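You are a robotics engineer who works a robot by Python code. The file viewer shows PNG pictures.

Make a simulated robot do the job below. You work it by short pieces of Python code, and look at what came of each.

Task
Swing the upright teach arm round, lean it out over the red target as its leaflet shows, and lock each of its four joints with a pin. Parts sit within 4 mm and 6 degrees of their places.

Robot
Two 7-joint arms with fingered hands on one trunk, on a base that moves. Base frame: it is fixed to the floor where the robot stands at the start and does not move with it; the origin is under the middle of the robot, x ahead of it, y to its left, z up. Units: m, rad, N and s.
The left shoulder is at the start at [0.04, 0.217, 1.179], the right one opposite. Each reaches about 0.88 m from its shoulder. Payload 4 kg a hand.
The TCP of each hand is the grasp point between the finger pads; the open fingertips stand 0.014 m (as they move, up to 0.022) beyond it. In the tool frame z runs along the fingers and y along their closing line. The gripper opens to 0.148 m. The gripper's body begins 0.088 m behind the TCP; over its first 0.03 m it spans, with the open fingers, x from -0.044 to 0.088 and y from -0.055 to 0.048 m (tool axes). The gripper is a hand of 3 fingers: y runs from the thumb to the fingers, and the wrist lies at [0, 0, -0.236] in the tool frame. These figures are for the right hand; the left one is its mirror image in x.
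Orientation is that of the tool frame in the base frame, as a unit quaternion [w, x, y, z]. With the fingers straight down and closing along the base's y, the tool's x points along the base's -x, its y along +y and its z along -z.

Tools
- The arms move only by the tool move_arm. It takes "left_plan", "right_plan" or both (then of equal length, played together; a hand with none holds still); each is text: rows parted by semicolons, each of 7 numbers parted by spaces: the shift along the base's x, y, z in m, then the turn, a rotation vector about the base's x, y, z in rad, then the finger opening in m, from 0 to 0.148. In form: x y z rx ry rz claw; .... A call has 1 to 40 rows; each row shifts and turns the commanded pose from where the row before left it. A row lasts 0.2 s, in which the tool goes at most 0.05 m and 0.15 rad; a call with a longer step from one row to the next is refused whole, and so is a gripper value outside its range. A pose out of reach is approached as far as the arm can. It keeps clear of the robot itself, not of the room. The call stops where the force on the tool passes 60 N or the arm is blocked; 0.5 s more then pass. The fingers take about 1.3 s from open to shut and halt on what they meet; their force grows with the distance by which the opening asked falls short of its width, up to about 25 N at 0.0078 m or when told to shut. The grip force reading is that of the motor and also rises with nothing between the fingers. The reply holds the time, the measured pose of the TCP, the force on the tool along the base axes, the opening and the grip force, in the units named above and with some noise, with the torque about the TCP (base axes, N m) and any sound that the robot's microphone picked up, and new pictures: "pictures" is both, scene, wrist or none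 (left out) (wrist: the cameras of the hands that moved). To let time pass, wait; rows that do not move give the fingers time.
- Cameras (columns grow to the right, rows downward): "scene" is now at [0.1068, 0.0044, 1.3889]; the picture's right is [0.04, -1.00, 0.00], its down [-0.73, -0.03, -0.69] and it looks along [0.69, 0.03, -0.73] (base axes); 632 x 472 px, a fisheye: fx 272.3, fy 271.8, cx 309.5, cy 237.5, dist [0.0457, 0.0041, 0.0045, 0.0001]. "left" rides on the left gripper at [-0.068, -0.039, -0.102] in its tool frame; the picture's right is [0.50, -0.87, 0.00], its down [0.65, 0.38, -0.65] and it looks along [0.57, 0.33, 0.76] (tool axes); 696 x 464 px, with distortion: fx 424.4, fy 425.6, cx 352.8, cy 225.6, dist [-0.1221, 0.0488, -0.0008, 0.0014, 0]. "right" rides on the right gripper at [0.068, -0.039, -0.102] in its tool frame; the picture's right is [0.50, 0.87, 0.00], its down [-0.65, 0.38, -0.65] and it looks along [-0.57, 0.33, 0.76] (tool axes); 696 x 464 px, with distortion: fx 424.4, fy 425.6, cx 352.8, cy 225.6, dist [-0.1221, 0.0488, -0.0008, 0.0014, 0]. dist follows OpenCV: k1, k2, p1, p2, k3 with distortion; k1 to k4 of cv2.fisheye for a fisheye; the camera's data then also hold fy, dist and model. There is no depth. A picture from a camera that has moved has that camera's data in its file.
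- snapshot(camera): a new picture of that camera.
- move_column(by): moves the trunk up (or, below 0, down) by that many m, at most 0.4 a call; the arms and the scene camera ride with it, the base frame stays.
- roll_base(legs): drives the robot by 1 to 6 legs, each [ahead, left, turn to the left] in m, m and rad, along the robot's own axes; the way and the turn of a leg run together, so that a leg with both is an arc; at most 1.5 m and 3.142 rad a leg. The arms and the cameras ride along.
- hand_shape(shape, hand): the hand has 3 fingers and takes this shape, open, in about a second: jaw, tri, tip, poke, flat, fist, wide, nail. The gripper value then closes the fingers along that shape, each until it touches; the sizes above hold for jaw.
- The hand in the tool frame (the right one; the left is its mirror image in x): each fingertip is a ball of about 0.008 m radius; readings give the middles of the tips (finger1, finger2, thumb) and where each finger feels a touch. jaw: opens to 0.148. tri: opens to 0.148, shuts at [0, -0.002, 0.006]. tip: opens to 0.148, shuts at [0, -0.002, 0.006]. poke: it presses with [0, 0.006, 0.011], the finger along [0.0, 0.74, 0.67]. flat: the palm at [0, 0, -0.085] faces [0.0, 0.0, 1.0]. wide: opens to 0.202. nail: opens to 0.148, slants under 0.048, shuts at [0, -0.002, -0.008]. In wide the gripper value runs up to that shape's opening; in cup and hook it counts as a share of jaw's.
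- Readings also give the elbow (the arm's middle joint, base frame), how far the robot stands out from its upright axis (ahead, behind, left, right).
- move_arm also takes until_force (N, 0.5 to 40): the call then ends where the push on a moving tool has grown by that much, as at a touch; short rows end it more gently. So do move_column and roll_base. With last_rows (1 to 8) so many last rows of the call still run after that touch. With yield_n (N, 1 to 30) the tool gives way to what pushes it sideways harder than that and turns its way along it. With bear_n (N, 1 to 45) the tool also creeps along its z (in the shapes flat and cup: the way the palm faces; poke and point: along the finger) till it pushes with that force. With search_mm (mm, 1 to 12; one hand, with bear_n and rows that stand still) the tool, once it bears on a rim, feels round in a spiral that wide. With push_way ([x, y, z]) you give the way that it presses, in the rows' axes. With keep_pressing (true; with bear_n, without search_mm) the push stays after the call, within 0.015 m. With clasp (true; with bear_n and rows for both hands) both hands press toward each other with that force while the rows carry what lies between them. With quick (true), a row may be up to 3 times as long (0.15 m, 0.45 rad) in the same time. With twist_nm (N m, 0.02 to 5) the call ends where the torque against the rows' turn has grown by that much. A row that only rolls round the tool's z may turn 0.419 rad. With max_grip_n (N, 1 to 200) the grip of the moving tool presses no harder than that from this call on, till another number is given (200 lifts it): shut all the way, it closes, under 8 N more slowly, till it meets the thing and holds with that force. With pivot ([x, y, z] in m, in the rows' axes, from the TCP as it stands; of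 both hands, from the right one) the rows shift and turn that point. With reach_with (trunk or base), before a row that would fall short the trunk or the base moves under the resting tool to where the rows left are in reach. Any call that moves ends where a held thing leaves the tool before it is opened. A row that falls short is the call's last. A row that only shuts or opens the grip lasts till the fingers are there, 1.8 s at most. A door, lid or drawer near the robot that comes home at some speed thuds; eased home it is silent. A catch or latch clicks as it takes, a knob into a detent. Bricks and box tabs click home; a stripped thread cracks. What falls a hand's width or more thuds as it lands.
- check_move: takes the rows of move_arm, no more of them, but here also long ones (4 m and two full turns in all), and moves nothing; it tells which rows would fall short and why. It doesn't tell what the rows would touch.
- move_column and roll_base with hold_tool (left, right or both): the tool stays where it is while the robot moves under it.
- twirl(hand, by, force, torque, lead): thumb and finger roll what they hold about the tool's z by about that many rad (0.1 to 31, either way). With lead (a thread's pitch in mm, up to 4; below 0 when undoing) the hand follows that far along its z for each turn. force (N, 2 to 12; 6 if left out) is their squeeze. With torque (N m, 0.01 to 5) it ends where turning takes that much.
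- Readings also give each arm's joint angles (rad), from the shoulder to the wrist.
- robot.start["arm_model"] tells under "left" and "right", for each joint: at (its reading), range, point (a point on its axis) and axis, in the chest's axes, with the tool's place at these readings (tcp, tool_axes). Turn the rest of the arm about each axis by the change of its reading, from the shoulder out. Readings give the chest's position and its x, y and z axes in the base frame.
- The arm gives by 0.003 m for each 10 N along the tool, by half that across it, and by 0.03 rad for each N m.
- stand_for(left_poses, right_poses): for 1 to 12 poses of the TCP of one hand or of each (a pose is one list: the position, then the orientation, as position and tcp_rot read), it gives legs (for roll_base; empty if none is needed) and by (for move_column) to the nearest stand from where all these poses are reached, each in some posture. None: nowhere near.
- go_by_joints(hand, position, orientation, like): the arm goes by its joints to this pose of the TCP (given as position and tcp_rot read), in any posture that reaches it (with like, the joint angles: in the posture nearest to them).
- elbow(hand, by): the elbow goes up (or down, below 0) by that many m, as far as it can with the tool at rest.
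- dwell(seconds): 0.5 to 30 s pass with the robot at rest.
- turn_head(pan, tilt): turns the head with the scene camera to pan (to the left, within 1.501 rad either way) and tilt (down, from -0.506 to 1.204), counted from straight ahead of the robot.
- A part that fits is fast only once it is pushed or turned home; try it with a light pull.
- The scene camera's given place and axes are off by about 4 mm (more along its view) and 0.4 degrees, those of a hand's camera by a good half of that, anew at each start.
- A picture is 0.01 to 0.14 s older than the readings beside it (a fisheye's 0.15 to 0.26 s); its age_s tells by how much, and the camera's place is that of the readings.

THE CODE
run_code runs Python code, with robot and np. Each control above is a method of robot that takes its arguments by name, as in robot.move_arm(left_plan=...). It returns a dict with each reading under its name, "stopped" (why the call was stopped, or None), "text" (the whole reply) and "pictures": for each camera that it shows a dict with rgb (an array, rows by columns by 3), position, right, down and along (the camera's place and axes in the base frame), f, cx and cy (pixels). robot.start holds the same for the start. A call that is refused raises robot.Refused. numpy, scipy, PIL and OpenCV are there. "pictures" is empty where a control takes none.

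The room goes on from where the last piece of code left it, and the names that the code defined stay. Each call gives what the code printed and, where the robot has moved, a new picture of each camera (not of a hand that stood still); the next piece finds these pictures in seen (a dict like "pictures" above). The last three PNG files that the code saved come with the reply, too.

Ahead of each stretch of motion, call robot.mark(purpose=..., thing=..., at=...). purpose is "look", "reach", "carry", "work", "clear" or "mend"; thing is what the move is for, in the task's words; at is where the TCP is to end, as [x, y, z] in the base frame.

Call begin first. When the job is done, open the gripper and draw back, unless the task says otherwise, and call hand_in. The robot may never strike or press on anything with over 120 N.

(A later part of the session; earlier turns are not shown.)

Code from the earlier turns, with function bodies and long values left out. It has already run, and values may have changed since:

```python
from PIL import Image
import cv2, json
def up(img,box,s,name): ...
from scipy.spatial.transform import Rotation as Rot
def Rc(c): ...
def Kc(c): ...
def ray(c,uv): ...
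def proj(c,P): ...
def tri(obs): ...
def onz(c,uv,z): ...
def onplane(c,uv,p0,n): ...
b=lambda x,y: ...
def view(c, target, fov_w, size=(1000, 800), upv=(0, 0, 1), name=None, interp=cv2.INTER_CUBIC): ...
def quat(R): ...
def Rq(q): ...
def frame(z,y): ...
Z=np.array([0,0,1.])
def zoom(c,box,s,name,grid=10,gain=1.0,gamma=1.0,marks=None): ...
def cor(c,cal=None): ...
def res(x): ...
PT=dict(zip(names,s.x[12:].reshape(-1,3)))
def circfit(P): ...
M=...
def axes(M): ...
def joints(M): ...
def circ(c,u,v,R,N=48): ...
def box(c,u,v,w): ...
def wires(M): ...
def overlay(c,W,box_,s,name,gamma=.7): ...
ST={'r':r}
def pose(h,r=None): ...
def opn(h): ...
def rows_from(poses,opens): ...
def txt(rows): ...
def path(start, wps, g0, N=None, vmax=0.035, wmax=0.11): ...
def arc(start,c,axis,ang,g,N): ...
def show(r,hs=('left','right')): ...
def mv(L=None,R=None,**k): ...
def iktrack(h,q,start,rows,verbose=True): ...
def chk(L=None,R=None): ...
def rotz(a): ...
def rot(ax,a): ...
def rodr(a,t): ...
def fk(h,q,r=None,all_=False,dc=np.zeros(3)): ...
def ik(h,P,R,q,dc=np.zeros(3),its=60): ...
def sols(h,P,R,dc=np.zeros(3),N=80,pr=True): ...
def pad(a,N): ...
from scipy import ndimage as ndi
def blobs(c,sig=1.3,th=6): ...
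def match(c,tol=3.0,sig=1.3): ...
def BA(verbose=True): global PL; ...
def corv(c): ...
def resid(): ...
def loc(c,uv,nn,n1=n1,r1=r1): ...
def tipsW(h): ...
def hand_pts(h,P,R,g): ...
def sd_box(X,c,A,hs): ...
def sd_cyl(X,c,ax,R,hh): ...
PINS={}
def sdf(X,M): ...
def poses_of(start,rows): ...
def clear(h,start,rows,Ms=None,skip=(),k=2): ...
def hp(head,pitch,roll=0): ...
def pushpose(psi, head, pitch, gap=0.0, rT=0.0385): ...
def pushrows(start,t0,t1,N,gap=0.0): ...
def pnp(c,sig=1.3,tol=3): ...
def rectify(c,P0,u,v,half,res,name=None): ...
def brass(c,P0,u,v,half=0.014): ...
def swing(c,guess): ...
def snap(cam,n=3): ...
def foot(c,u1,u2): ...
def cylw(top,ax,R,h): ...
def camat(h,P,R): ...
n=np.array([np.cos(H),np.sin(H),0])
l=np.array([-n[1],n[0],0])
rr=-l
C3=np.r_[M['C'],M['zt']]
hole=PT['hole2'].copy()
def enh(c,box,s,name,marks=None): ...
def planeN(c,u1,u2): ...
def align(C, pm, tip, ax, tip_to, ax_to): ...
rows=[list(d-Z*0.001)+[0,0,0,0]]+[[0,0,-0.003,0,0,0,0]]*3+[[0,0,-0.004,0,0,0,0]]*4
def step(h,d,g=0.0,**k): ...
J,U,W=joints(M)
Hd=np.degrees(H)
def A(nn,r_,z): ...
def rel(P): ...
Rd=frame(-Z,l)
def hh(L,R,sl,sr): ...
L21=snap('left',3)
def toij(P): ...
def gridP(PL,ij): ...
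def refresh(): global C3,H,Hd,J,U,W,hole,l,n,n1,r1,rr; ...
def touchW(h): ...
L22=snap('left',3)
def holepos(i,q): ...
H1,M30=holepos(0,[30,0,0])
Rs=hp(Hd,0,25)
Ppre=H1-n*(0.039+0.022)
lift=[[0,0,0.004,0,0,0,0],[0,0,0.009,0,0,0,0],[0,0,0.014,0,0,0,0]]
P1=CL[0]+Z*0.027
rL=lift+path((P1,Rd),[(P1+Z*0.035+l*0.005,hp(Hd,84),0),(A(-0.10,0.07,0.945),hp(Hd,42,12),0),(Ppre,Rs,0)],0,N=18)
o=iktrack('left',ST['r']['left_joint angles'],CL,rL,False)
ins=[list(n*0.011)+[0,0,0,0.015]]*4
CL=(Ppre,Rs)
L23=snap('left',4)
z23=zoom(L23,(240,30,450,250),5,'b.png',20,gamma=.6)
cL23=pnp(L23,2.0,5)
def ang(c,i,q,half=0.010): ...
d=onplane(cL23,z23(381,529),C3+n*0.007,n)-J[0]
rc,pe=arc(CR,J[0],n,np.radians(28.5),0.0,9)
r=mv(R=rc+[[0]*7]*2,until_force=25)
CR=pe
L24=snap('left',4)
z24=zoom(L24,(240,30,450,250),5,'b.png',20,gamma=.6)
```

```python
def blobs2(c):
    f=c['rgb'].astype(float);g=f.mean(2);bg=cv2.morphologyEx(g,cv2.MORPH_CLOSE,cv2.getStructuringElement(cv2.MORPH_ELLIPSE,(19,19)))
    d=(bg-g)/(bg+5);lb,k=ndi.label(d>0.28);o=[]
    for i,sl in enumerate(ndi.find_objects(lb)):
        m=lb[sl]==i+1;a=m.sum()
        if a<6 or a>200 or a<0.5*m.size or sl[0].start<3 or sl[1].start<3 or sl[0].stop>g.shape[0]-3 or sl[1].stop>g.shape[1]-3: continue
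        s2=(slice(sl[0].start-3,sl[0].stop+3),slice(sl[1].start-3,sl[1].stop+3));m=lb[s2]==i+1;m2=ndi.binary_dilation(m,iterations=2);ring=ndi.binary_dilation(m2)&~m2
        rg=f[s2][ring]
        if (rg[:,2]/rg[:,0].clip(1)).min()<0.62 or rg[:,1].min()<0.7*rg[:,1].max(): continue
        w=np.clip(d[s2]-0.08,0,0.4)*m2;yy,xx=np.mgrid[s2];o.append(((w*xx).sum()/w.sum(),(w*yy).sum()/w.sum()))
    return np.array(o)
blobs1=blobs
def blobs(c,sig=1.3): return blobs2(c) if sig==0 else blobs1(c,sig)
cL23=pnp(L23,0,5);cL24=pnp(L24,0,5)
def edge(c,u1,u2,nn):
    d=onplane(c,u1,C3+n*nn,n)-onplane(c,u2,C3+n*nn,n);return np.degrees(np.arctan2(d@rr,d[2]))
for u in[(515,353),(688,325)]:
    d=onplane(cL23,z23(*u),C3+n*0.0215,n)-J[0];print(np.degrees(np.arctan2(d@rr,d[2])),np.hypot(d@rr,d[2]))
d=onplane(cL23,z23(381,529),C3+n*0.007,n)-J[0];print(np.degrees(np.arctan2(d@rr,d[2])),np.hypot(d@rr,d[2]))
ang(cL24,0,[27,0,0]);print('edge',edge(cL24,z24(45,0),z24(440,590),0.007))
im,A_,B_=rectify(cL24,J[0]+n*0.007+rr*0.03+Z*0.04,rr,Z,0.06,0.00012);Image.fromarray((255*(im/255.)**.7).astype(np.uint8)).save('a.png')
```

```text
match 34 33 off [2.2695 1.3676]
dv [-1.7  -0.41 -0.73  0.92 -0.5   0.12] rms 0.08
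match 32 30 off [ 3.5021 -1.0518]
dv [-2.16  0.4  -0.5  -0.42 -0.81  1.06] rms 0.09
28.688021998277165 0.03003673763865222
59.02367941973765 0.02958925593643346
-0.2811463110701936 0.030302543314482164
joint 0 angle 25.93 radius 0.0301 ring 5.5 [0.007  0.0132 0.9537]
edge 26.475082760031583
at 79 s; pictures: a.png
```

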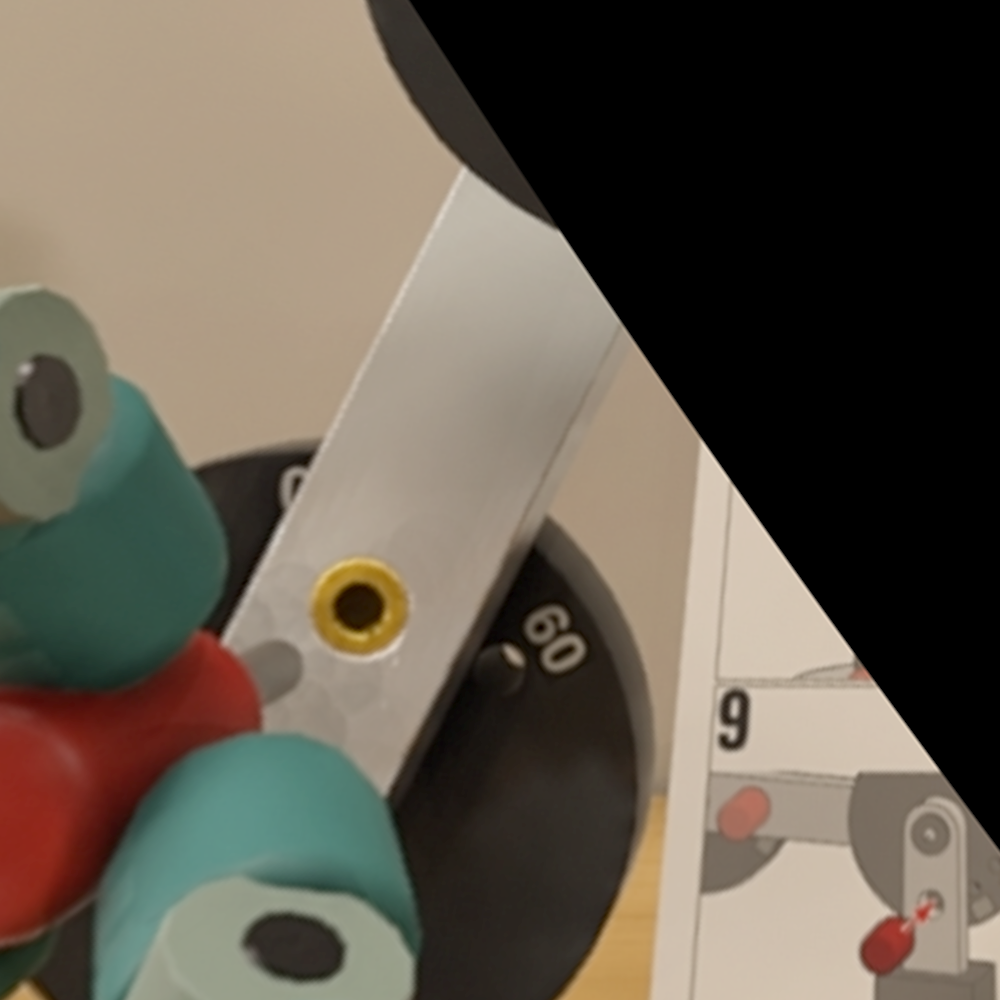

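```python
rc,pe=arc(CR,J[0],n,np.radians(3.6),0.0,2)
r=mv(R=rc+[[0]*7]*2);CR=pe
L25=snap('left',4);cL25=pnp(L25,0,5)
a_,Hm=ang(cL25,0,[30,0,0])
z25=zoom(L25,(240,30,450,250),5,'b.png',20,gamma=.6)
def redmask(c):
    f=c['rgb'].astype(float);return (f[...,0]-np.maximum(f[...,1],f[...,2])*1.0)/(f[...,0]+15)
def width(c,v0,v1,u0,u1):
    m=redmask(c);best=[]
    for v in range(v0,v1):
        row=m[v,u0:u1];hi=np.median(row[row>0.5]) if (row>0.5).sum()>5 else None
        if hi is None: continue
        idx=np.nonzero(row>0.5)[0];a,b=idx[0],idx[-1]
        def cross(i,s):
            lo=row[i+4*s];th=(lo+row[i-3*s])/2;j=i-3*s
            while row[j+s]>th:j+=s
            return j+s*(row[j]-th)/(row[j]-row[j+s])
        best.append((cross(b,1)-cross(a,-1),u0+(cross(b,1)+cross(a,-1))/2,v))
    best.sort(reverse=True);return np.mean(best[:4],0)
w21=width(L21,130,150,305,380);c21=corv(L21);d21=(PT['pin3']-Z*0.001-c21['position'])@c21['along'];print(w21,d21,'dia',w21[0]*d21/424.4)
print(width(L22,200,218,295,380),width(L25,198,216,290,375))
```

```text
t 80.0 stopped None
right p [0.8194, 0.1238, 1.0186] q [0.609, -0.382, 0.426, 0.55] F [-1.0, 4.7, 3.3] T [0.0, 0.01, -0.04] open 0.015 grip 24.4
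   tips [[0.0071, 0.006, 0.002], [-0.0028, 0.0058, 0.0044], [0.0002, -0.0168, 0.0048]] j [0.784, 0.293, -0.693, 1.119, -0.941, 1.351, -0.463] elb [0.5234, -0.1661, 0.9443]
  > left_mean force: [0.2, -0.41, -0.31]
  > left_touch: [[-0.0078, 0.0059, 0.0058], [0.008, 0.0058, 0.0046], [-0.0001, -0.0075, 0.0045]]
  > right_mean force: [-0.89, 4.63, 2.49]
  > right_touch: [-, -, [0.0, -0.012, 0.0053]]
  > right joints allow a turn about the tool's z of: [4.538, -2.618]
  > chest position: [0.2581, 0.1721, 1.1765]
match 31 28 off [ 3.4548 -1.0527]
dv [-2.04  0.57 -0.42  0.18 -0.91  0.69] rms 0.09
joint 0 angle 29.59 radius 0.0300 ring 5.5 [0.007  0.0148 0.9527]
[ 46.0983 341.7373 138.5   ] 0.15967158894440114 dia 0.017343515714619596
[ 58.9021 335.7628 207.5   ] [ 58.6919 332.4397 208.    ]
at 80 s; pictures: scene, right, b.png
```

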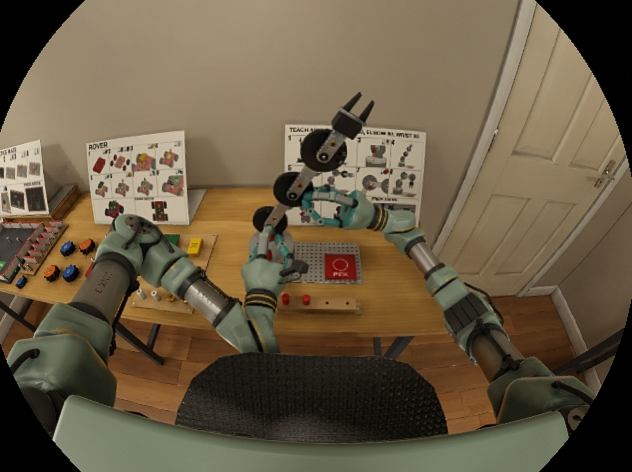

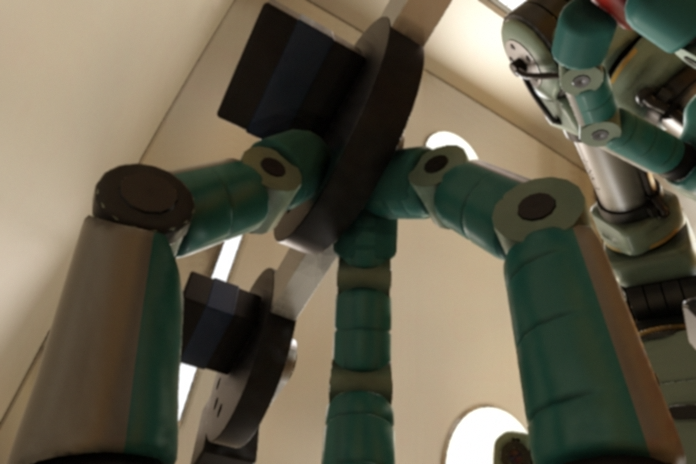

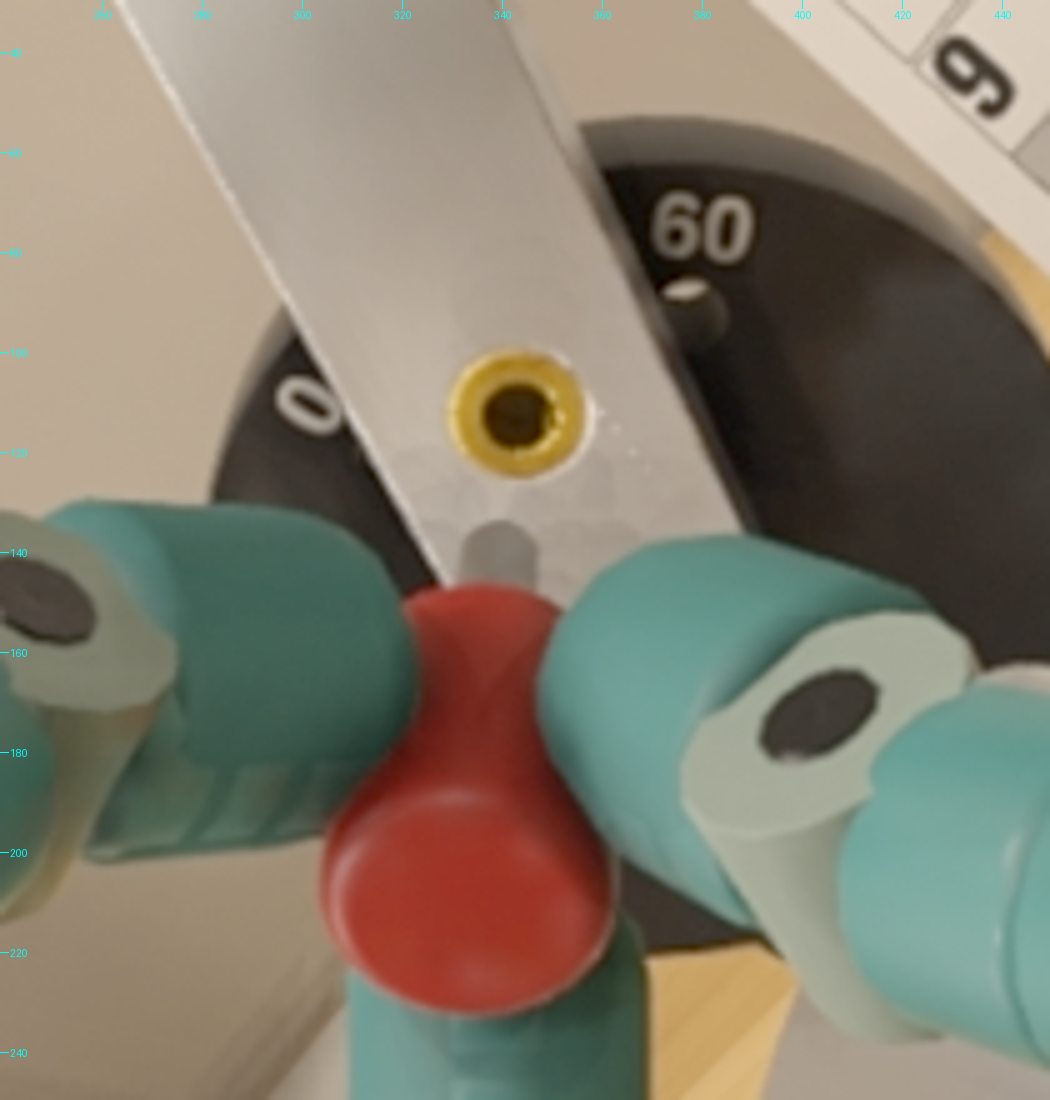

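```python
def pinpose(c,w,tipuv,L):
    d=ray(c,(w[1],w[2]));top=c['position']+d*(0.01734*424.4/w[0])/(d@c['along'])
    t=ray(c,tipuv);b=t@(top-c['position']);q=b*b-np.sum((top-c['position'])**2)+L*L
    tip=c['position']+t*(b+np.sqrt(q));return top,tip,(tip-top)/L
w25=width(L25,198,216,290,375)
for L_ in(0.037,0.0385,0.040):
    top,tip,ax=pinpose(cL25,w25,(339.6,141.5),L_);print(L_,'top',(top-Hm)@np.c_[n,rr,Z],'tip',(tip-Hm)@np.c_[n,rr,Z],'axis',ax@np.c_[n,rr,Z])
cL22=pnp(L22,0,6)
w22=width(L22,200,218,295,380);d=ray(cL22,w22[1:]);t22=cL22['position']+d*(0.01734*424.4/w22[0])/(d@cL22['along']);print('in rack',(t22-PT['pin3'])@np.c_[n,l,Z])
```

```text
0.037 top [-0.066  -0.0001  0.0027] tip [-0.029   0.0017  0.0023] axis [ 0.9987  0.0501 -0.0121]
0.0385 top [-0.066  -0.0001  0.0027] tip [-0.0275  0.001   0.0018] axis [ 0.9993  0.0291 -0.0234]
0.04 top [-0.066  -0.0001  0.0027] tip [-0.026   0.0003  0.0014] axis [ 0.9994  0.0099 -0.0338]
match 6 6 off [ 4.5341 -2.4033]
in rack [ 0.0017 -0.0013 -0.0001]
at 80 s; pictures: none, as the robot has not moved
```

```python
top,tip,ax=pinpose(cL25,w25,(339.6,141.5),0.039)
axh=(ax+n)/np.linalg.norm(ax+n)
pm=pose('left')
Cn=align(CL,pm,tip,axh,Hm-n*0.0065,n)
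a=path(CL,[(Cn[0],Cn[1],0)],0,N=3);print(chk(L=a))
robot.mark(purpose="work",thing="pin (into the shoulder)",at=list(map(float,Cn[0]+n*0.024)))
r=mv(L=a+[[0]*7]);CL=Cn
L26=snap('left',4);cL26=pnp(L26,0,5)
z26=zoom(L26,(290,100,390,240),8,'b.png',10,gamma=.7,marks=[proj(cL26,Hm)])
```

```text
every row is in reach
t 82.2 stopped None
left p [0.7875, 0.2085, 0.9501] q [0.7, 0.187, 0.679, 0.12] F [0.4, 0.0, -0.9] T [-0.03, 0.0, -0.01] open 0.0135 grip 24.8
   tips [[-0.012, 0.0068, 0.006], [0.0114, 0.0067, 0.005], [0.0004, -0.0118, 0.0056]] j [1.321, 0.38, -2.197, 2.187, 0.66, -2.676, -2.014] elb [0.6621, 0.4507, 1.0783]
  > left_touch: [[-0.0084, 0.0064, 0.006], [0.0083, 0.0055, 0.005], [0.0002, -0.0079, 0.0042]]
  > right_touch: [-, -, [-0.0007, -0.0122, 0.0053]]
  > left joints allow a turn about the tool's z of: [1.222, -6.283]
  > chest position: [0.2582, 0.1719, 1.177]
match 20 20 off [ 1.4708 -0.637 ]
dv [-1.27  0.3  -0.83 -0.66 -0.43 -0.03] rms 0.08
at 82 s; pictures: scene, left, b.png
```

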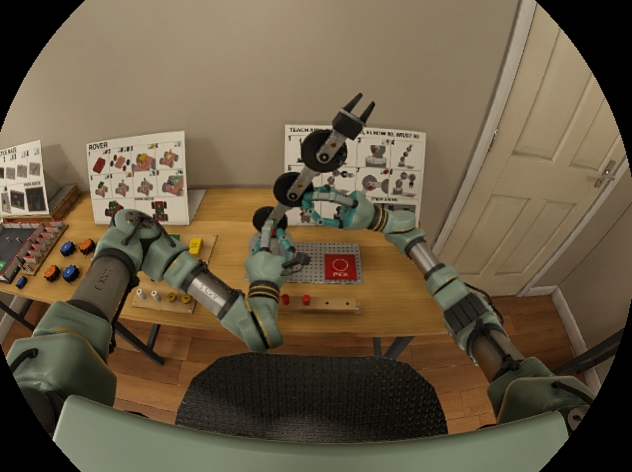

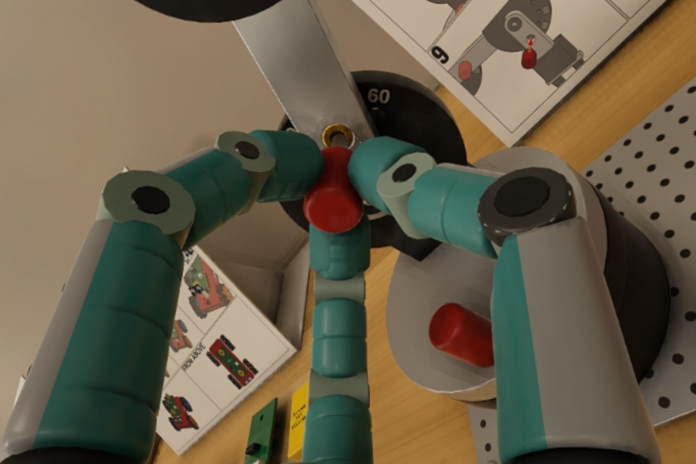

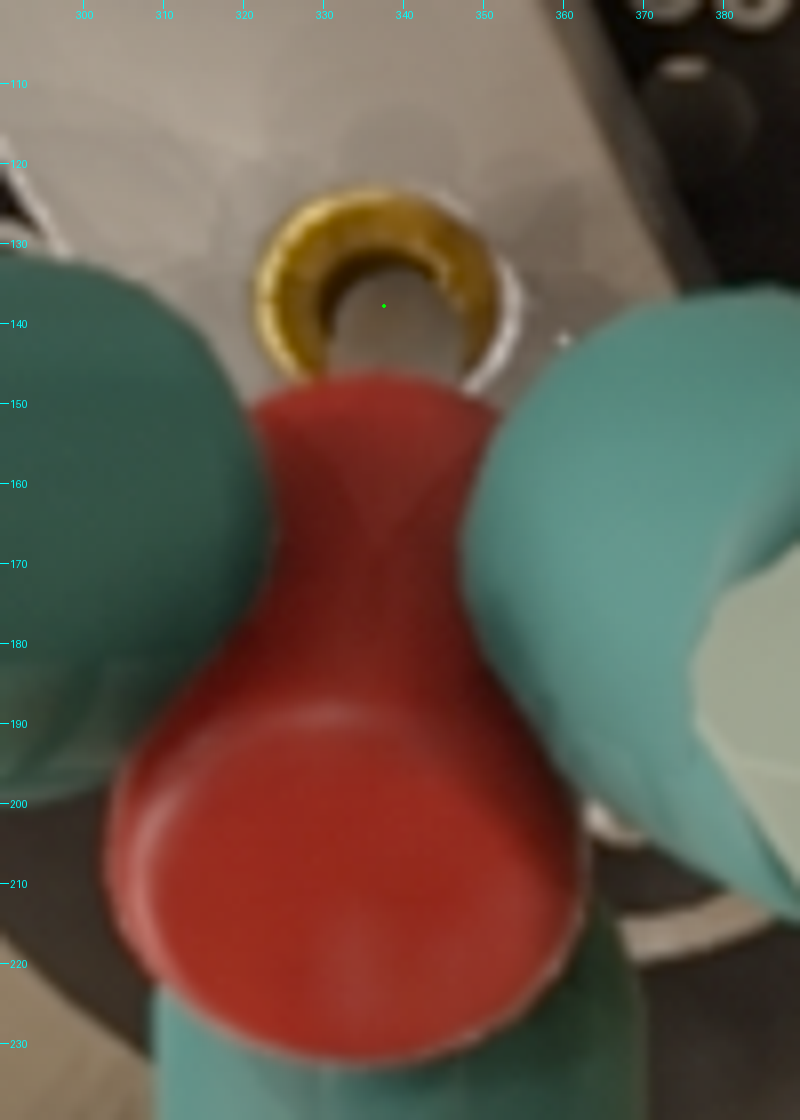

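```python
w26=width(L26,198,216,290,375)
top,tip,ax=pinpose(cL26,w26,(339.0,141.2),0.039);e=(tip-Hm)@np.c_[n,rr,Z];print(e,ax@np.c_[n,rr,Z])
d=-(e[1]*rr+e[2]*Z);assert np.linalg.norm(d)<0.003
n_tcp0=pose('left')[0]@n;gap0=-e[0]
depth=lambda:pose('left')[0]@n-n_tcp0-gap0
tot=gap0+0.0175+0.005
rows=[list(d+n*0.001)+[0,0,0,0]]+[list(n*(tot-0.001)/8)+[0,0,0,0]]*8+[[0]*7]*3
r=mv(L=rows,until_force=15);print('depth',depth())
L27=snap('left',3);z27=zoom(L27,(270,100,410,260),6,'b.png',10,gamma=.7)
```

```text
[-0.0089  0.0035  0.0013] [ 0.9998  0.011  -0.0164]
Traceback (most recent call last):
  File "code71", line 4, in <module>
    d=-(e[1]*rr+e[2]*Z);assert np.linalg.norm(d)<0.003
                               ^^^^^^^^^^^^^^^^^^^^^^^
AssertionError
at 82 s; pictures: none, as the robot has not moved
```

```python
print(w25,w26)
print('cmd-meas',(CL[0]-pose('left')[0])@np.c_[n,rr,Z],'before',(Ppre-pm[0])@np.c_[n,rr,Z])
print('cam move',(cL26['position']-cL25['position'])@np.c_[n,rr,Z],'raw',(L26['position']-L25['position'])@np.c_[n,rr,Z],'tcp',(pose('left')[0]-pm[0])@np.c_[n,rr,Z],'cmd',(CL[0]-Ppre)@np.c_[n,rr,Z])
for w in(58.7,59.3):
    top,tip,ax=pinpose(cL26,(w,w26[1],w26[2]),(339.0,141.2),0.039);print(w,(tip-Hm)@np.c_[n,rr,Z],ax@np.c_[n,rr,Z])
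print('tip ray',ray(cL26,(339,141.2))@np.c_[n,rr,Z])
```

```text
[ 58.6919 332.4397 208.    ] [ 60.5521 331.7232 209.5   ]
cmd-meas [-0.0006 -0.0005  0.0003] before [0.0004 0.0014 0.0002]
cam move [ 0.0216  0.0023 -0.003 ] raw [ 0.0217  0.0015 -0.0026] tcp [ 0.0216  0.0015 -0.0023] cmd [ 0.0205 -0.0004 -0.0021]
58.7 [-0.0059  0.002   0.0004] [ 0.9996  0.0269 -0.0077]
59.3 [-0.0069  0.0025  0.0007] [ 0.9997  0.0216 -0.0106]
tip ray [ 0.8689 -0.427  -0.2503]
at 82 s; pictures: none, as the robot has not moved
```

```python
top,tip,ax=pinpose(cL26,(58.9,332.4,208.0),(339.0,141.2),0.039);e=(tip-Hm)@np.c_[n,rr,Z];print(e)
d=-(e[1]*rr+e[2]*Z)
n_tcp0=pose('left')[0]@n;gap0=-e[0]
depth=lambda:pose('left')[0]@n-n_tcp0-gap0
tot=gap0+0.0175+0.005
rows=[list(d+n*0.001)+[0,0,0,0]]+[list(n*(tot-0.001)/8)+[0,0,0,0]]*8+[[0]*7]*3
r=mv(L=rows,until_force=15);print('depth',depth())
L27=snap('left',3);z27=zoom(L27,(270,100,410,260),6,'b.png',10,gamma=.7)
```

```text
[-0.0059  0.002   0.0005]
t 85.2 stopped None
left p [0.8098, 0.207, 0.9484] q [0.703, 0.187, 0.676, 0.121] F [-14.2, -0.1, 0.5] T [0.02, -0.04, 0.01] open 0.0133 grip 25.2
   tips [[-0.012, 0.0068, 0.006], [0.0114, 0.0067, 0.005], [0.0004, -0.0118, 0.0056]] j [1.323, 0.401, -2.164, 2.115, 0.49, -2.459, -2.18] elb [0.6605, 0.4598, 1.079]
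  > left_mean force: [-13.78, 0.03, 1.53]
  > left_touch: [[-0.0086, 0.0062, 0.0053], [0.0077, 0.0064, 0.0049], [-0.0006, -0.0064, 0.0046]]
  > right_mean force: [1.93, 4.44, 1.56]
  > right_touch: [-, -, [-0.0001, -0.0122, 0.0051]]
  > left joints allow a turn about the tool's z of: [1.396, -5.934]
  > chest position: [0.2553, 0.1715, 1.1781]
  > heard: snap
depth 0.016393200684674595
at 85 s; pictures: scene, left, b.png
```

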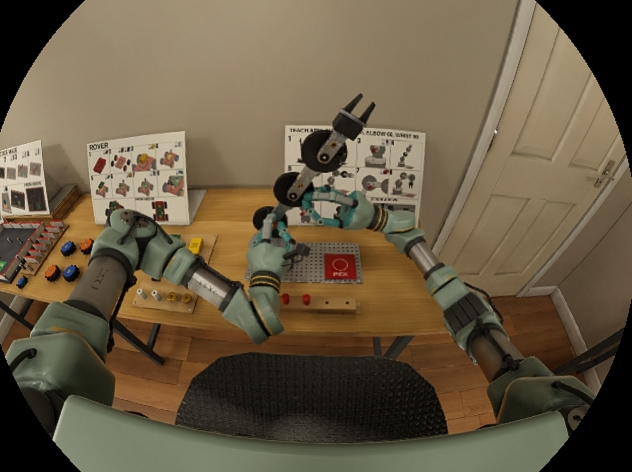

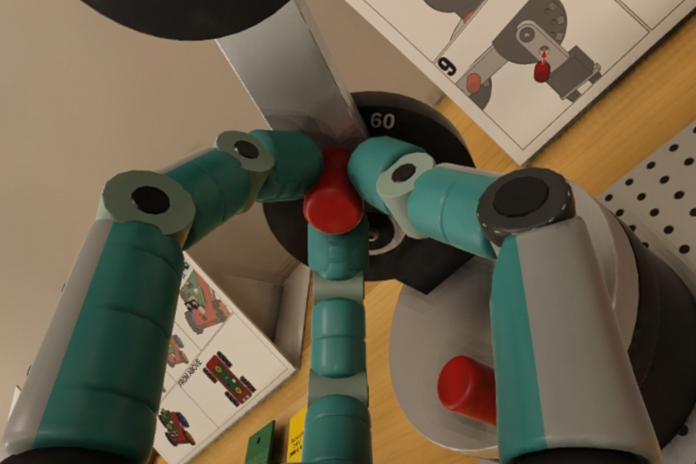

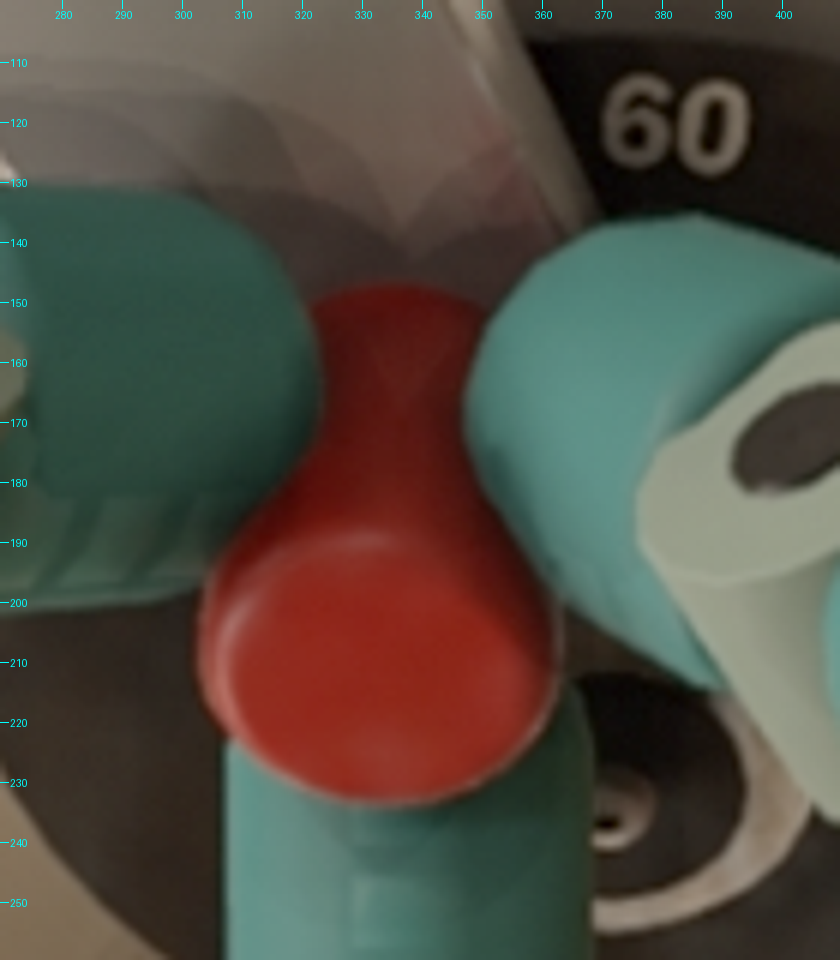

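```python
r=mv(L=[list(-n*0.0036)+[0,0,0,0]]*2+[[0]*7]*3);print('depth',depth())
L28=snap('left',3);cL28=pnp(L28,0,5)
overlay(cL28,cylw(Hm-n*0.022,n,0.0087,0.022),(270,100,410,260),6,'b.png')
```

```text
t 86.8 stopped None
left p [0.8083, 0.207, 0.9507] q [0.702, 0.187, 0.677, 0.12] F [2.2, -4.2, -1.5] T [-0.05, 0.03, -0.02] open 0.014 grip 25.1
   tips [[-0.0118, 0.007, 0.0052], [0.0114, 0.0067, 0.005], [0.0001, -0.0133, 0.0042]] j [1.318, 0.408, -2.157, 2.129, 0.492, -2.473, -2.183] elb [0.6581, 0.4614, 1.0759]
  > left_mean force: [0.7, -3.76, -0.11]
  > left_touch: [[-0.0087, 0.0062, 0.0054], [0.0079, 0.0044, 0.0046], [-0.0009, -0.0075, 0.0054]]
  > right_mean force: [-2.24, 4.48, 2.59]
  > right_touch: [-, -, [0.0004, -0.0114, 0.0049]]
  > left joints allow a turn about the tool's z of: [1.571, -5.934]
  > chest position: [0.258, 0.1699, 1.1785]
depth 0.014901715678107223
match 10 10 off [3.4585 2.7624]
dv [-0.94 -0.99  0.48  0.92 -1.62 -1.3 ] rms 0.07
at 87 s; pictures: scene, b.png
```

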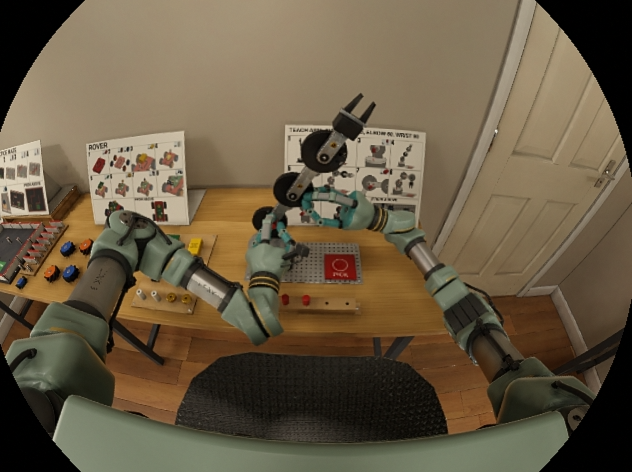

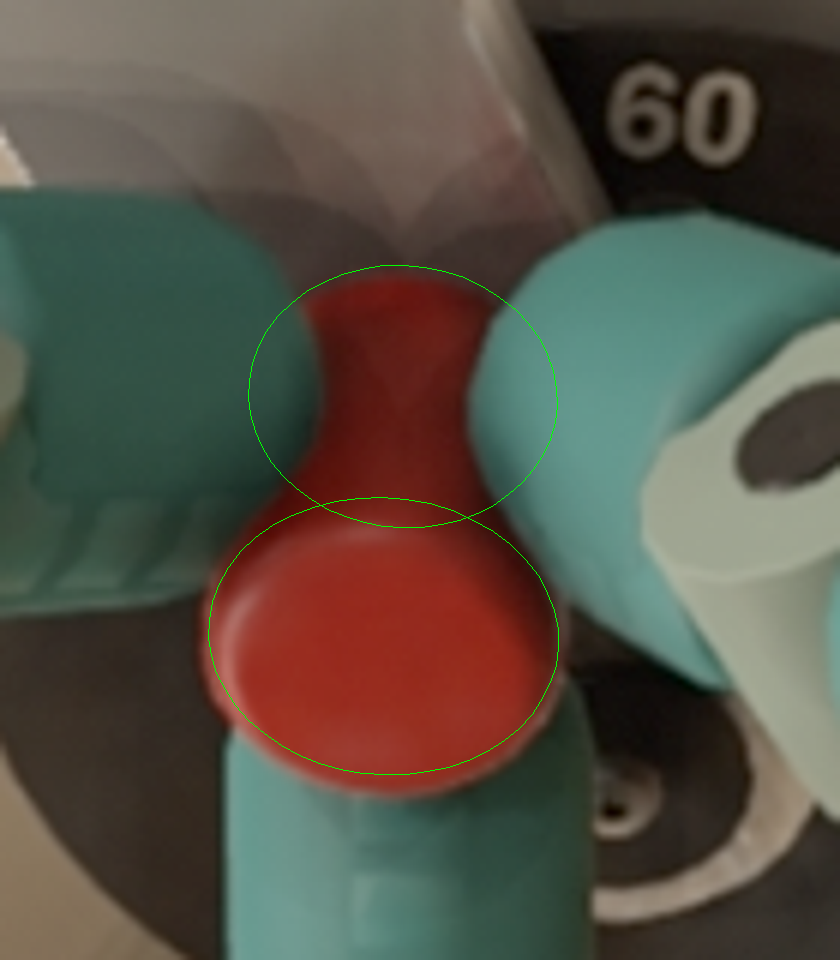

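```python
r=mv(L=[list(-n*0.0011-l*0.0005)+[0,0,0,0]]+[[0]*7]*2);print('depth',depth(),np.array(r['left_mean force'])@n)
PINS['P1']=(Hm-n*0.011,n);M['q']=np.radians([30,0,0]);J,U,W=joints(M)
S7=snap('scene',4)
overlay(S7,wires(M),(240,80,390,240),7,'a.png',gamma=.8)
```

```text
t 88.0 stopped None
left p [0.8081, 0.207, 0.9506] q [0.702, 0.188, 0.676, 0.121] F [3.8, -3.5, 0.3] T [0.05, 0.02, -0.05] open 0.0139 grip 24.9
   tips [[-0.0118, 0.007, 0.0052], [0.0114, 0.0067, 0.005], [0.0001, -0.0112, 0.005]] j [1.314, 0.407, -2.155, 2.128, 0.492, -2.477, -2.183] elb [0.6612, 0.464, 1.0724]
  > left_mean force: [3.6, -2.9, 0.3]
  > left_touch: [[-0.0085, 0.0061, 0.0042], [0.008, 0.0053, 0.0054], [-0.001, -0.0077, 0.0053]]
  > right_mean force: [-1.57, 3.86, 2.2]
  > right_touch: [-, -, [0.0, -0.0125, 0.0046]]
  > left joints allow a turn about the tool's z of: [1.571, -5.934]
  > chest position: [0.2583, 0.1701, 1.1785]
depth 0.014702851010564958 3.8881259247694917
at 88 s; pictures: scene, a.png
```

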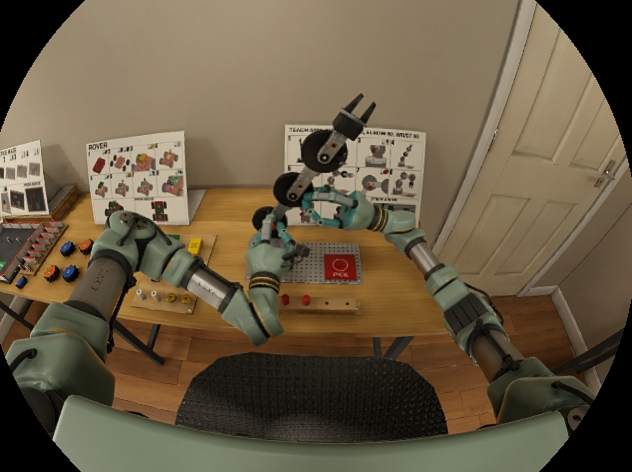

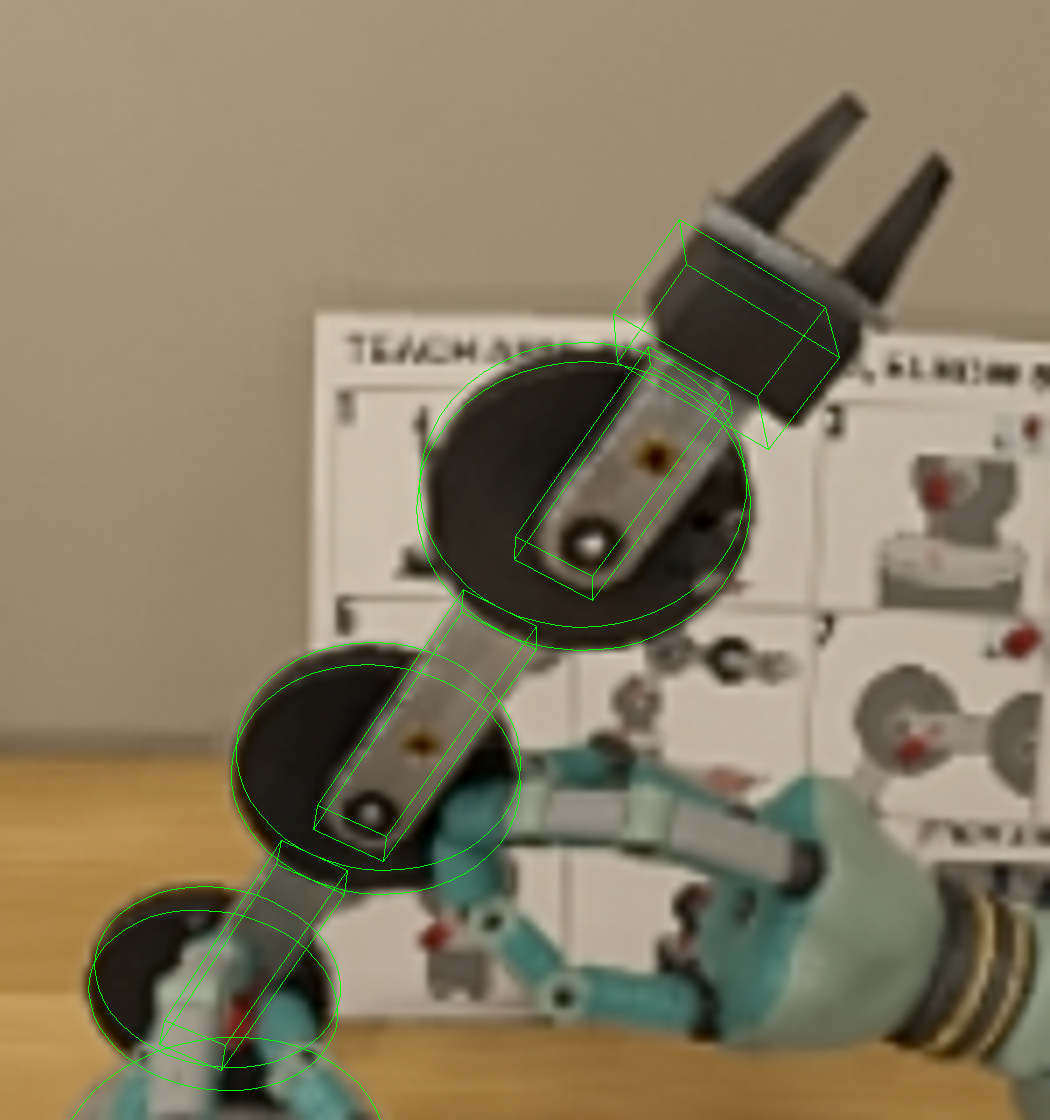

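```python
cS7=cor(S7);f7=lambda X,Y:(240+(X+.5)/7-.5,80+(Y+.5)/7-.5)
def loc3(c,uv,nn):
    d=onplane(c,uv,C3+n*nn,n)-J[2];return np.round([d@W[2],d@U[2]],4)
print('hub',loc3(cS7,f7(590,545),-0.021),'ring',loc3(cS7,f7(655,457),-0.0195))
print('block front',[loc3(cS7,f7(*u),-0.028) for u in[(648,338),(797,423),(862,335)]],'back',loc3(cS7,f7(648,290),0.002),'claws',[loc3(cS7,f7(*u),-0.013) for u in[(856,100),(944,162)]])
def sdf(X,M):
    n_,r_=axes(M);J,U,W=joints(M);Up=[Z]+U;Wp=[r_]+W;o={}
    o['turn']=sd_cyl(X,np.r_[M['C'],0.84],Z,0.06,M['zt']-0.84);o['table']=X[:,2]-0.811
    o['foot']=sd_box(X,np.r_[M['C'],0.89]+n_*M['n0'],[n_,r_,Z],[.006,.0275,.02])
    for i in range(3):
        nn=M['n0']-i*M['dn'];L=[M['L1'],M['L2'],0.06][i]
        o['disc%d'%i]=sd_cyl(X,J[i]+n_*nn,n_,M['Rd'],.006)
        o['motor%d'%i]=sd_box(X,J[i]+n_*(nn+.024),[n_,Wp[i],Up[i]],[.018,.012,.022])
        o['link%d'%(i+1)]=sd_box(X,J[i]+n_*(nn-M['dn'])+U[i]*(L-.013)/2,[n_,W[i],U[i]],[.0065,.013,(L+.013)/2])
    nb=M['n0']-3*M['dn']
    o['block']=sd_box(X,J[2]+n_*nb+U[2]*.074,[n_,W[2],U[2]],[.015,.023,.018])
    o['claw']=sd_box(X,J[2]+n_*nb+U[2]*.115,[n_,W[2],U[2]],[.007,.02,.025])
    pc=(PT['pin1']+PT['pin4'])/2;o['rack']=sd_box(X,np.r_[pc[:2],0.816],[n,l,Z],[.016,.096,.015])
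    o['leaflet']=0.125-(X-C3)@n+0.25*np.clip(X[:,2]-0.81,0,1)
    for k,(c,a) in PINS.items(): o[k]=sd_cyl(X,c,a,.0087,.011)
    return o
pr=pose('right');pl=pose('left')
Rk=hp(Hd+90,52);zk=Rk[:,2];Bc=J[2]+U[2]*0.072+n*-0.013
Pk=Bc-0.005*zk+0.0075*Rk[:,1];Pk0=Pk+0.003*Rk[:,1]
rR=path(pr,[(pr[0]-0.03*pr[1][:,2]+0.0015*pr[1][:,1],hp(Hd+90,-14),0.05),(A(-0.018,0.195,1.085),hp(Hd+90,12),0.068),(A(-0.0235,0.215,1.19),hp(Hd+90,40),0.072),(Pk0,Rk,0.072)],0.045,N=20)
clear('right',pr,rR)
Pp2=PT['pin2']+Z*0.03+l*0.002
rL=path(pl,[(pl[0]-n*0.03,hp(Hd,2,24),0.036),(A(-0.095,0.06,0.94),hp(Hd,42,12),0.036),(Pp2,Rd,0.036)],0.036,N=20)
clear('left',pl,rL);hh(rL,rR,pl,pr)
rc,pe=arc((Pk0,Rk),J[1],n,np.radians(60),0.04,8)
print(chk(L=pad(rL,28),R=rR+rc))
```

```text
hub [ 0.0018 -0.0001] ring [0.0024 0.0297]
block front [array([-0.0193,  0.0594]), array([0.0237, 0.0598]), array([0.023 , 0.0877])] back [-0.0182  0.06  ] claws [array([-0.0081,  0.1316]), array([0.018 , 0.1308])]
1:disc1 7,link2 17 | 2:disc1 13,link2 28 | 3:disc1 21,link2 36 | 4:disc1 29,link2 43 | 5:disc1 37,disc2 40 | 6:disc2 34,disc1 47 | 7:disc2 30,link3 50 | 8:disc2 29,link3 47 | 9:disc2 30,link3 44 | 10:disc2 31,block 36 | 11:block 24,disc2 31 | 12:block 15,link3 28 | 13:block 11,claw 22 | 14:block 9,claw 18 | 15:block 10,claw 17 | 16:block 11,claw 18 | 17:block 11,claw 18 | 18:block 10,claw 18 | 19:block 10,claw 16 | 20:block 10,claw 13
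1:P1 10,link1 24 | 2:P1 19,P0 28 | 3:P1 25,P0 30 | 4:P1 31,P0 31 | 5:P0 32,P1 35 | 6:P0 35,P1 39 | 7:P0 40,P1 43 | 8:P0 47,P1 48 | 9:P1 53,P0 54 | 10:P1 59,P0 63 | 11:pin1 61,P1 65 | 12:pin1 56,pin2 65 | 13:pin1 51,pin2 57 | 14:pin1 46,pin2 50 | 15:pin1 41,pin2 44 | 16:pin1 37,pin2 38 | 17:pin2 32,pin1 34 | 18:pin2 28,pin1 32 | 19:pin2 24,pin1 31 | 20:pin2 20,pin1 31
hand to hand [58, 68, 79, 89, 100, 110, 115, 107, 101, 98, 96, 98, 105, 116, 128, 118, 99, 80, 63, 50]
every row is in reach
at 88 s; pictures: scene
```

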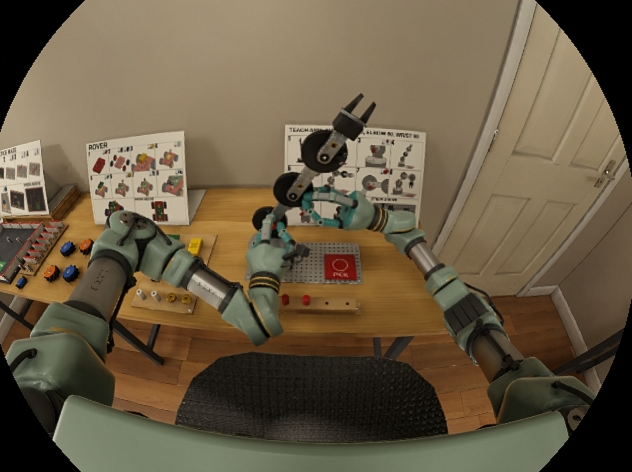

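```python
robot.mark(purpose="clear",thing="shoulder pin and elbow disc",at=list(map(float,pl[0])))
r=mv(L=[[0]*6+[0.036]],R=[[0]*6+[0.045]])
pr=pose('right');pl=pose('left')
Bc=J[2]+U[2]*0.074+n*-0.013+W[2]*0.001
Pk=Bc-0.005*zk+0.0075*Rk[:,1];Pk0=Pk+0.003*Rk[:,1]
rR=path(pr,[(pr[0]-0.03*pr[1][:,2]+0.0015*pr[1][:,1],hp(Hd+90,-14),0.05),(A(-0.018,0.195,1.085),hp(Hd+90,12),0.068),(A(-0.0235,0.215,1.19),hp(Hd+90,40),0.072),(Pk0,Rk,0.072)],0.045,N=20)
rL=path(pl,[(pl[0]-n*0.03,hp(Hd,2,24),0.036),(A(-0.095,0.06,0.94),hp(Hd,42,12),0.036),(Pp2,Rd,0.036)],0.036,N=20)
clear('right',pr,rR[:4]);assert chk(L=rL,R=rR)=='every row is in reach'
robot.mark(purpose="reach",thing="teach arm's end block (right hand) and the elbow's pin (left hand)",at=list(map(float,Pk)))
r=mv(L=rL,R=rR);CL=(Pp2,Rd);CR=(Pk0,Rk)
for h,c in(('left',CL),('right',CR)): print(h,c[0]-pose(h)[0],Rot.from_matrix(c[1]@pose(h)[1].T).as_rotvec())
print([(t-J[2])@np.c_[n,W[2],U[2]] for t in tipsW('right')])
R30=snap('right',3);L30=snap('left',3)
def wires2(M):
    J,U,W=joints(M);o=wires(M)[:-6];nb=M['n0']-3*M['dn']
    return o+box(J[2]+n*nb+U[2]*0.074,U[2]*.014,W[2]*.0215,n*.015)
W_=[]
for k in('pin1','pin2'): W_+=cylw(PT[k],-Z,0.0085,0.0215)
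overlay(L30,W_,(200,60,480,300),4,'a.png',gamma=.8)
overlay(R30,wires2(M),(0,0,696,464),1.8,'b.png',gamma=.7)
```

```text
t 89.6 stopped None
left p [0.8082, 0.207, 0.9506] q [0.702, 0.188, 0.676, 0.121] F [0.6, -0.7, 0.6] T [0.01, -0.01, 0.02] open 0.0364 grip 0.1
   tips [[-0.0224, 0.013, 0.0058], [0.0217, 0.0128, 0.0056], [-0.0001, -0.0252, 0.0051]] j [1.314, 0.407, -2.155, 2.128, 0.492, -2.477, -2.183] elb [0.6612, 0.464, 1.0724]
right p [0.8207, 0.124, 1.0172] q [0.609, -0.381, 0.426, 0.55] F [-0.1, -0.3, -0.3] T [0.01, 0.01, 0.0] open 0.0456 grip 0.0
   tips [[0.0249, 0.0151, 0.0049], [-0.0259, 0.0159, 0.005], [-0.0004, -0.0316, 0.0057]] j [0.78, 0.295, -0.693, 1.126, -0.941, 1.346, -0.459] elb [0.5218, -0.1717, 0.9421]
  > left_mean force: [-0.75, -0.75, -0.31]
  > right_mean force: [0.21, 0.53, -0.14]
  > left joints allow a turn about the tool's z of: [1.571, -5.934]
  > right joints allow a turn about the tool's z of: [4.538, -2.618]
  > chest position: [0.2581, 0.1698, 1.1785]
1:disc1 7,link2 17 | 2:disc1 13,link2 28 | 3:disc1 22,link2 37 | 4:disc1 29,link2 43
t 94.9 stopped None
left p [0.6693, 0.1443, 0.8819] q [-0.002, 0.053, 0.999, -0.001] F [0.3, 0.1, -0.5] T [0.04, -0.02, 0.0] open 0.0368 grip 0.0
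   tips [[-0.0229, 0.0131, 0.0065], [0.0237, 0.0132, 0.0057], [-0.0001, -0.0252, 0.0051]] j [1.239, 0.3, -1.358, 1.923, 2.098, -2.227, -2.347] elb [0.6681, 0.4212, 1.0708]
right p [0.7805, 0.0581, 1.2046] q [0.245, -0.633, 0.702, 0.215] F [1.0, 0.0, 0.0] T [0.01, 0.0, 0.0] open 0.0711 grip 0.0
   tips [[0.0379, 0.0221, 0.0063], [-0.0366, 0.0216, 0.0047], [0.0001, -0.0433, 0.0067]] j [1.806, 0.524, -1.258, 1.386, -1.606, 1.782, 0.428] elb [0.5642, -0.2413, 1.2658]
  > left joints allow a turn about the tool's z of: [1.047, -6.109]
  > right joints allow a turn about the tool's z of: [2.618, -3.316]
  > chest position: [0.2594, 0.1692, 1.1803]
left [ 0.001  -0.0018  0.0011] [ 0.0018 -0.0041 -0.0019]
right [0.0006 0.0028 0.0002] [ 0.      0.0084 -0.0005]
[array([-0.0457,  0.041 ,  0.0685]), array([-0.0456, -0.0325,  0.0805]), array([0.0195, 0.0032, 0.0738])]
at 95 s; pictures: scene, right, left, a.png, b.png
```

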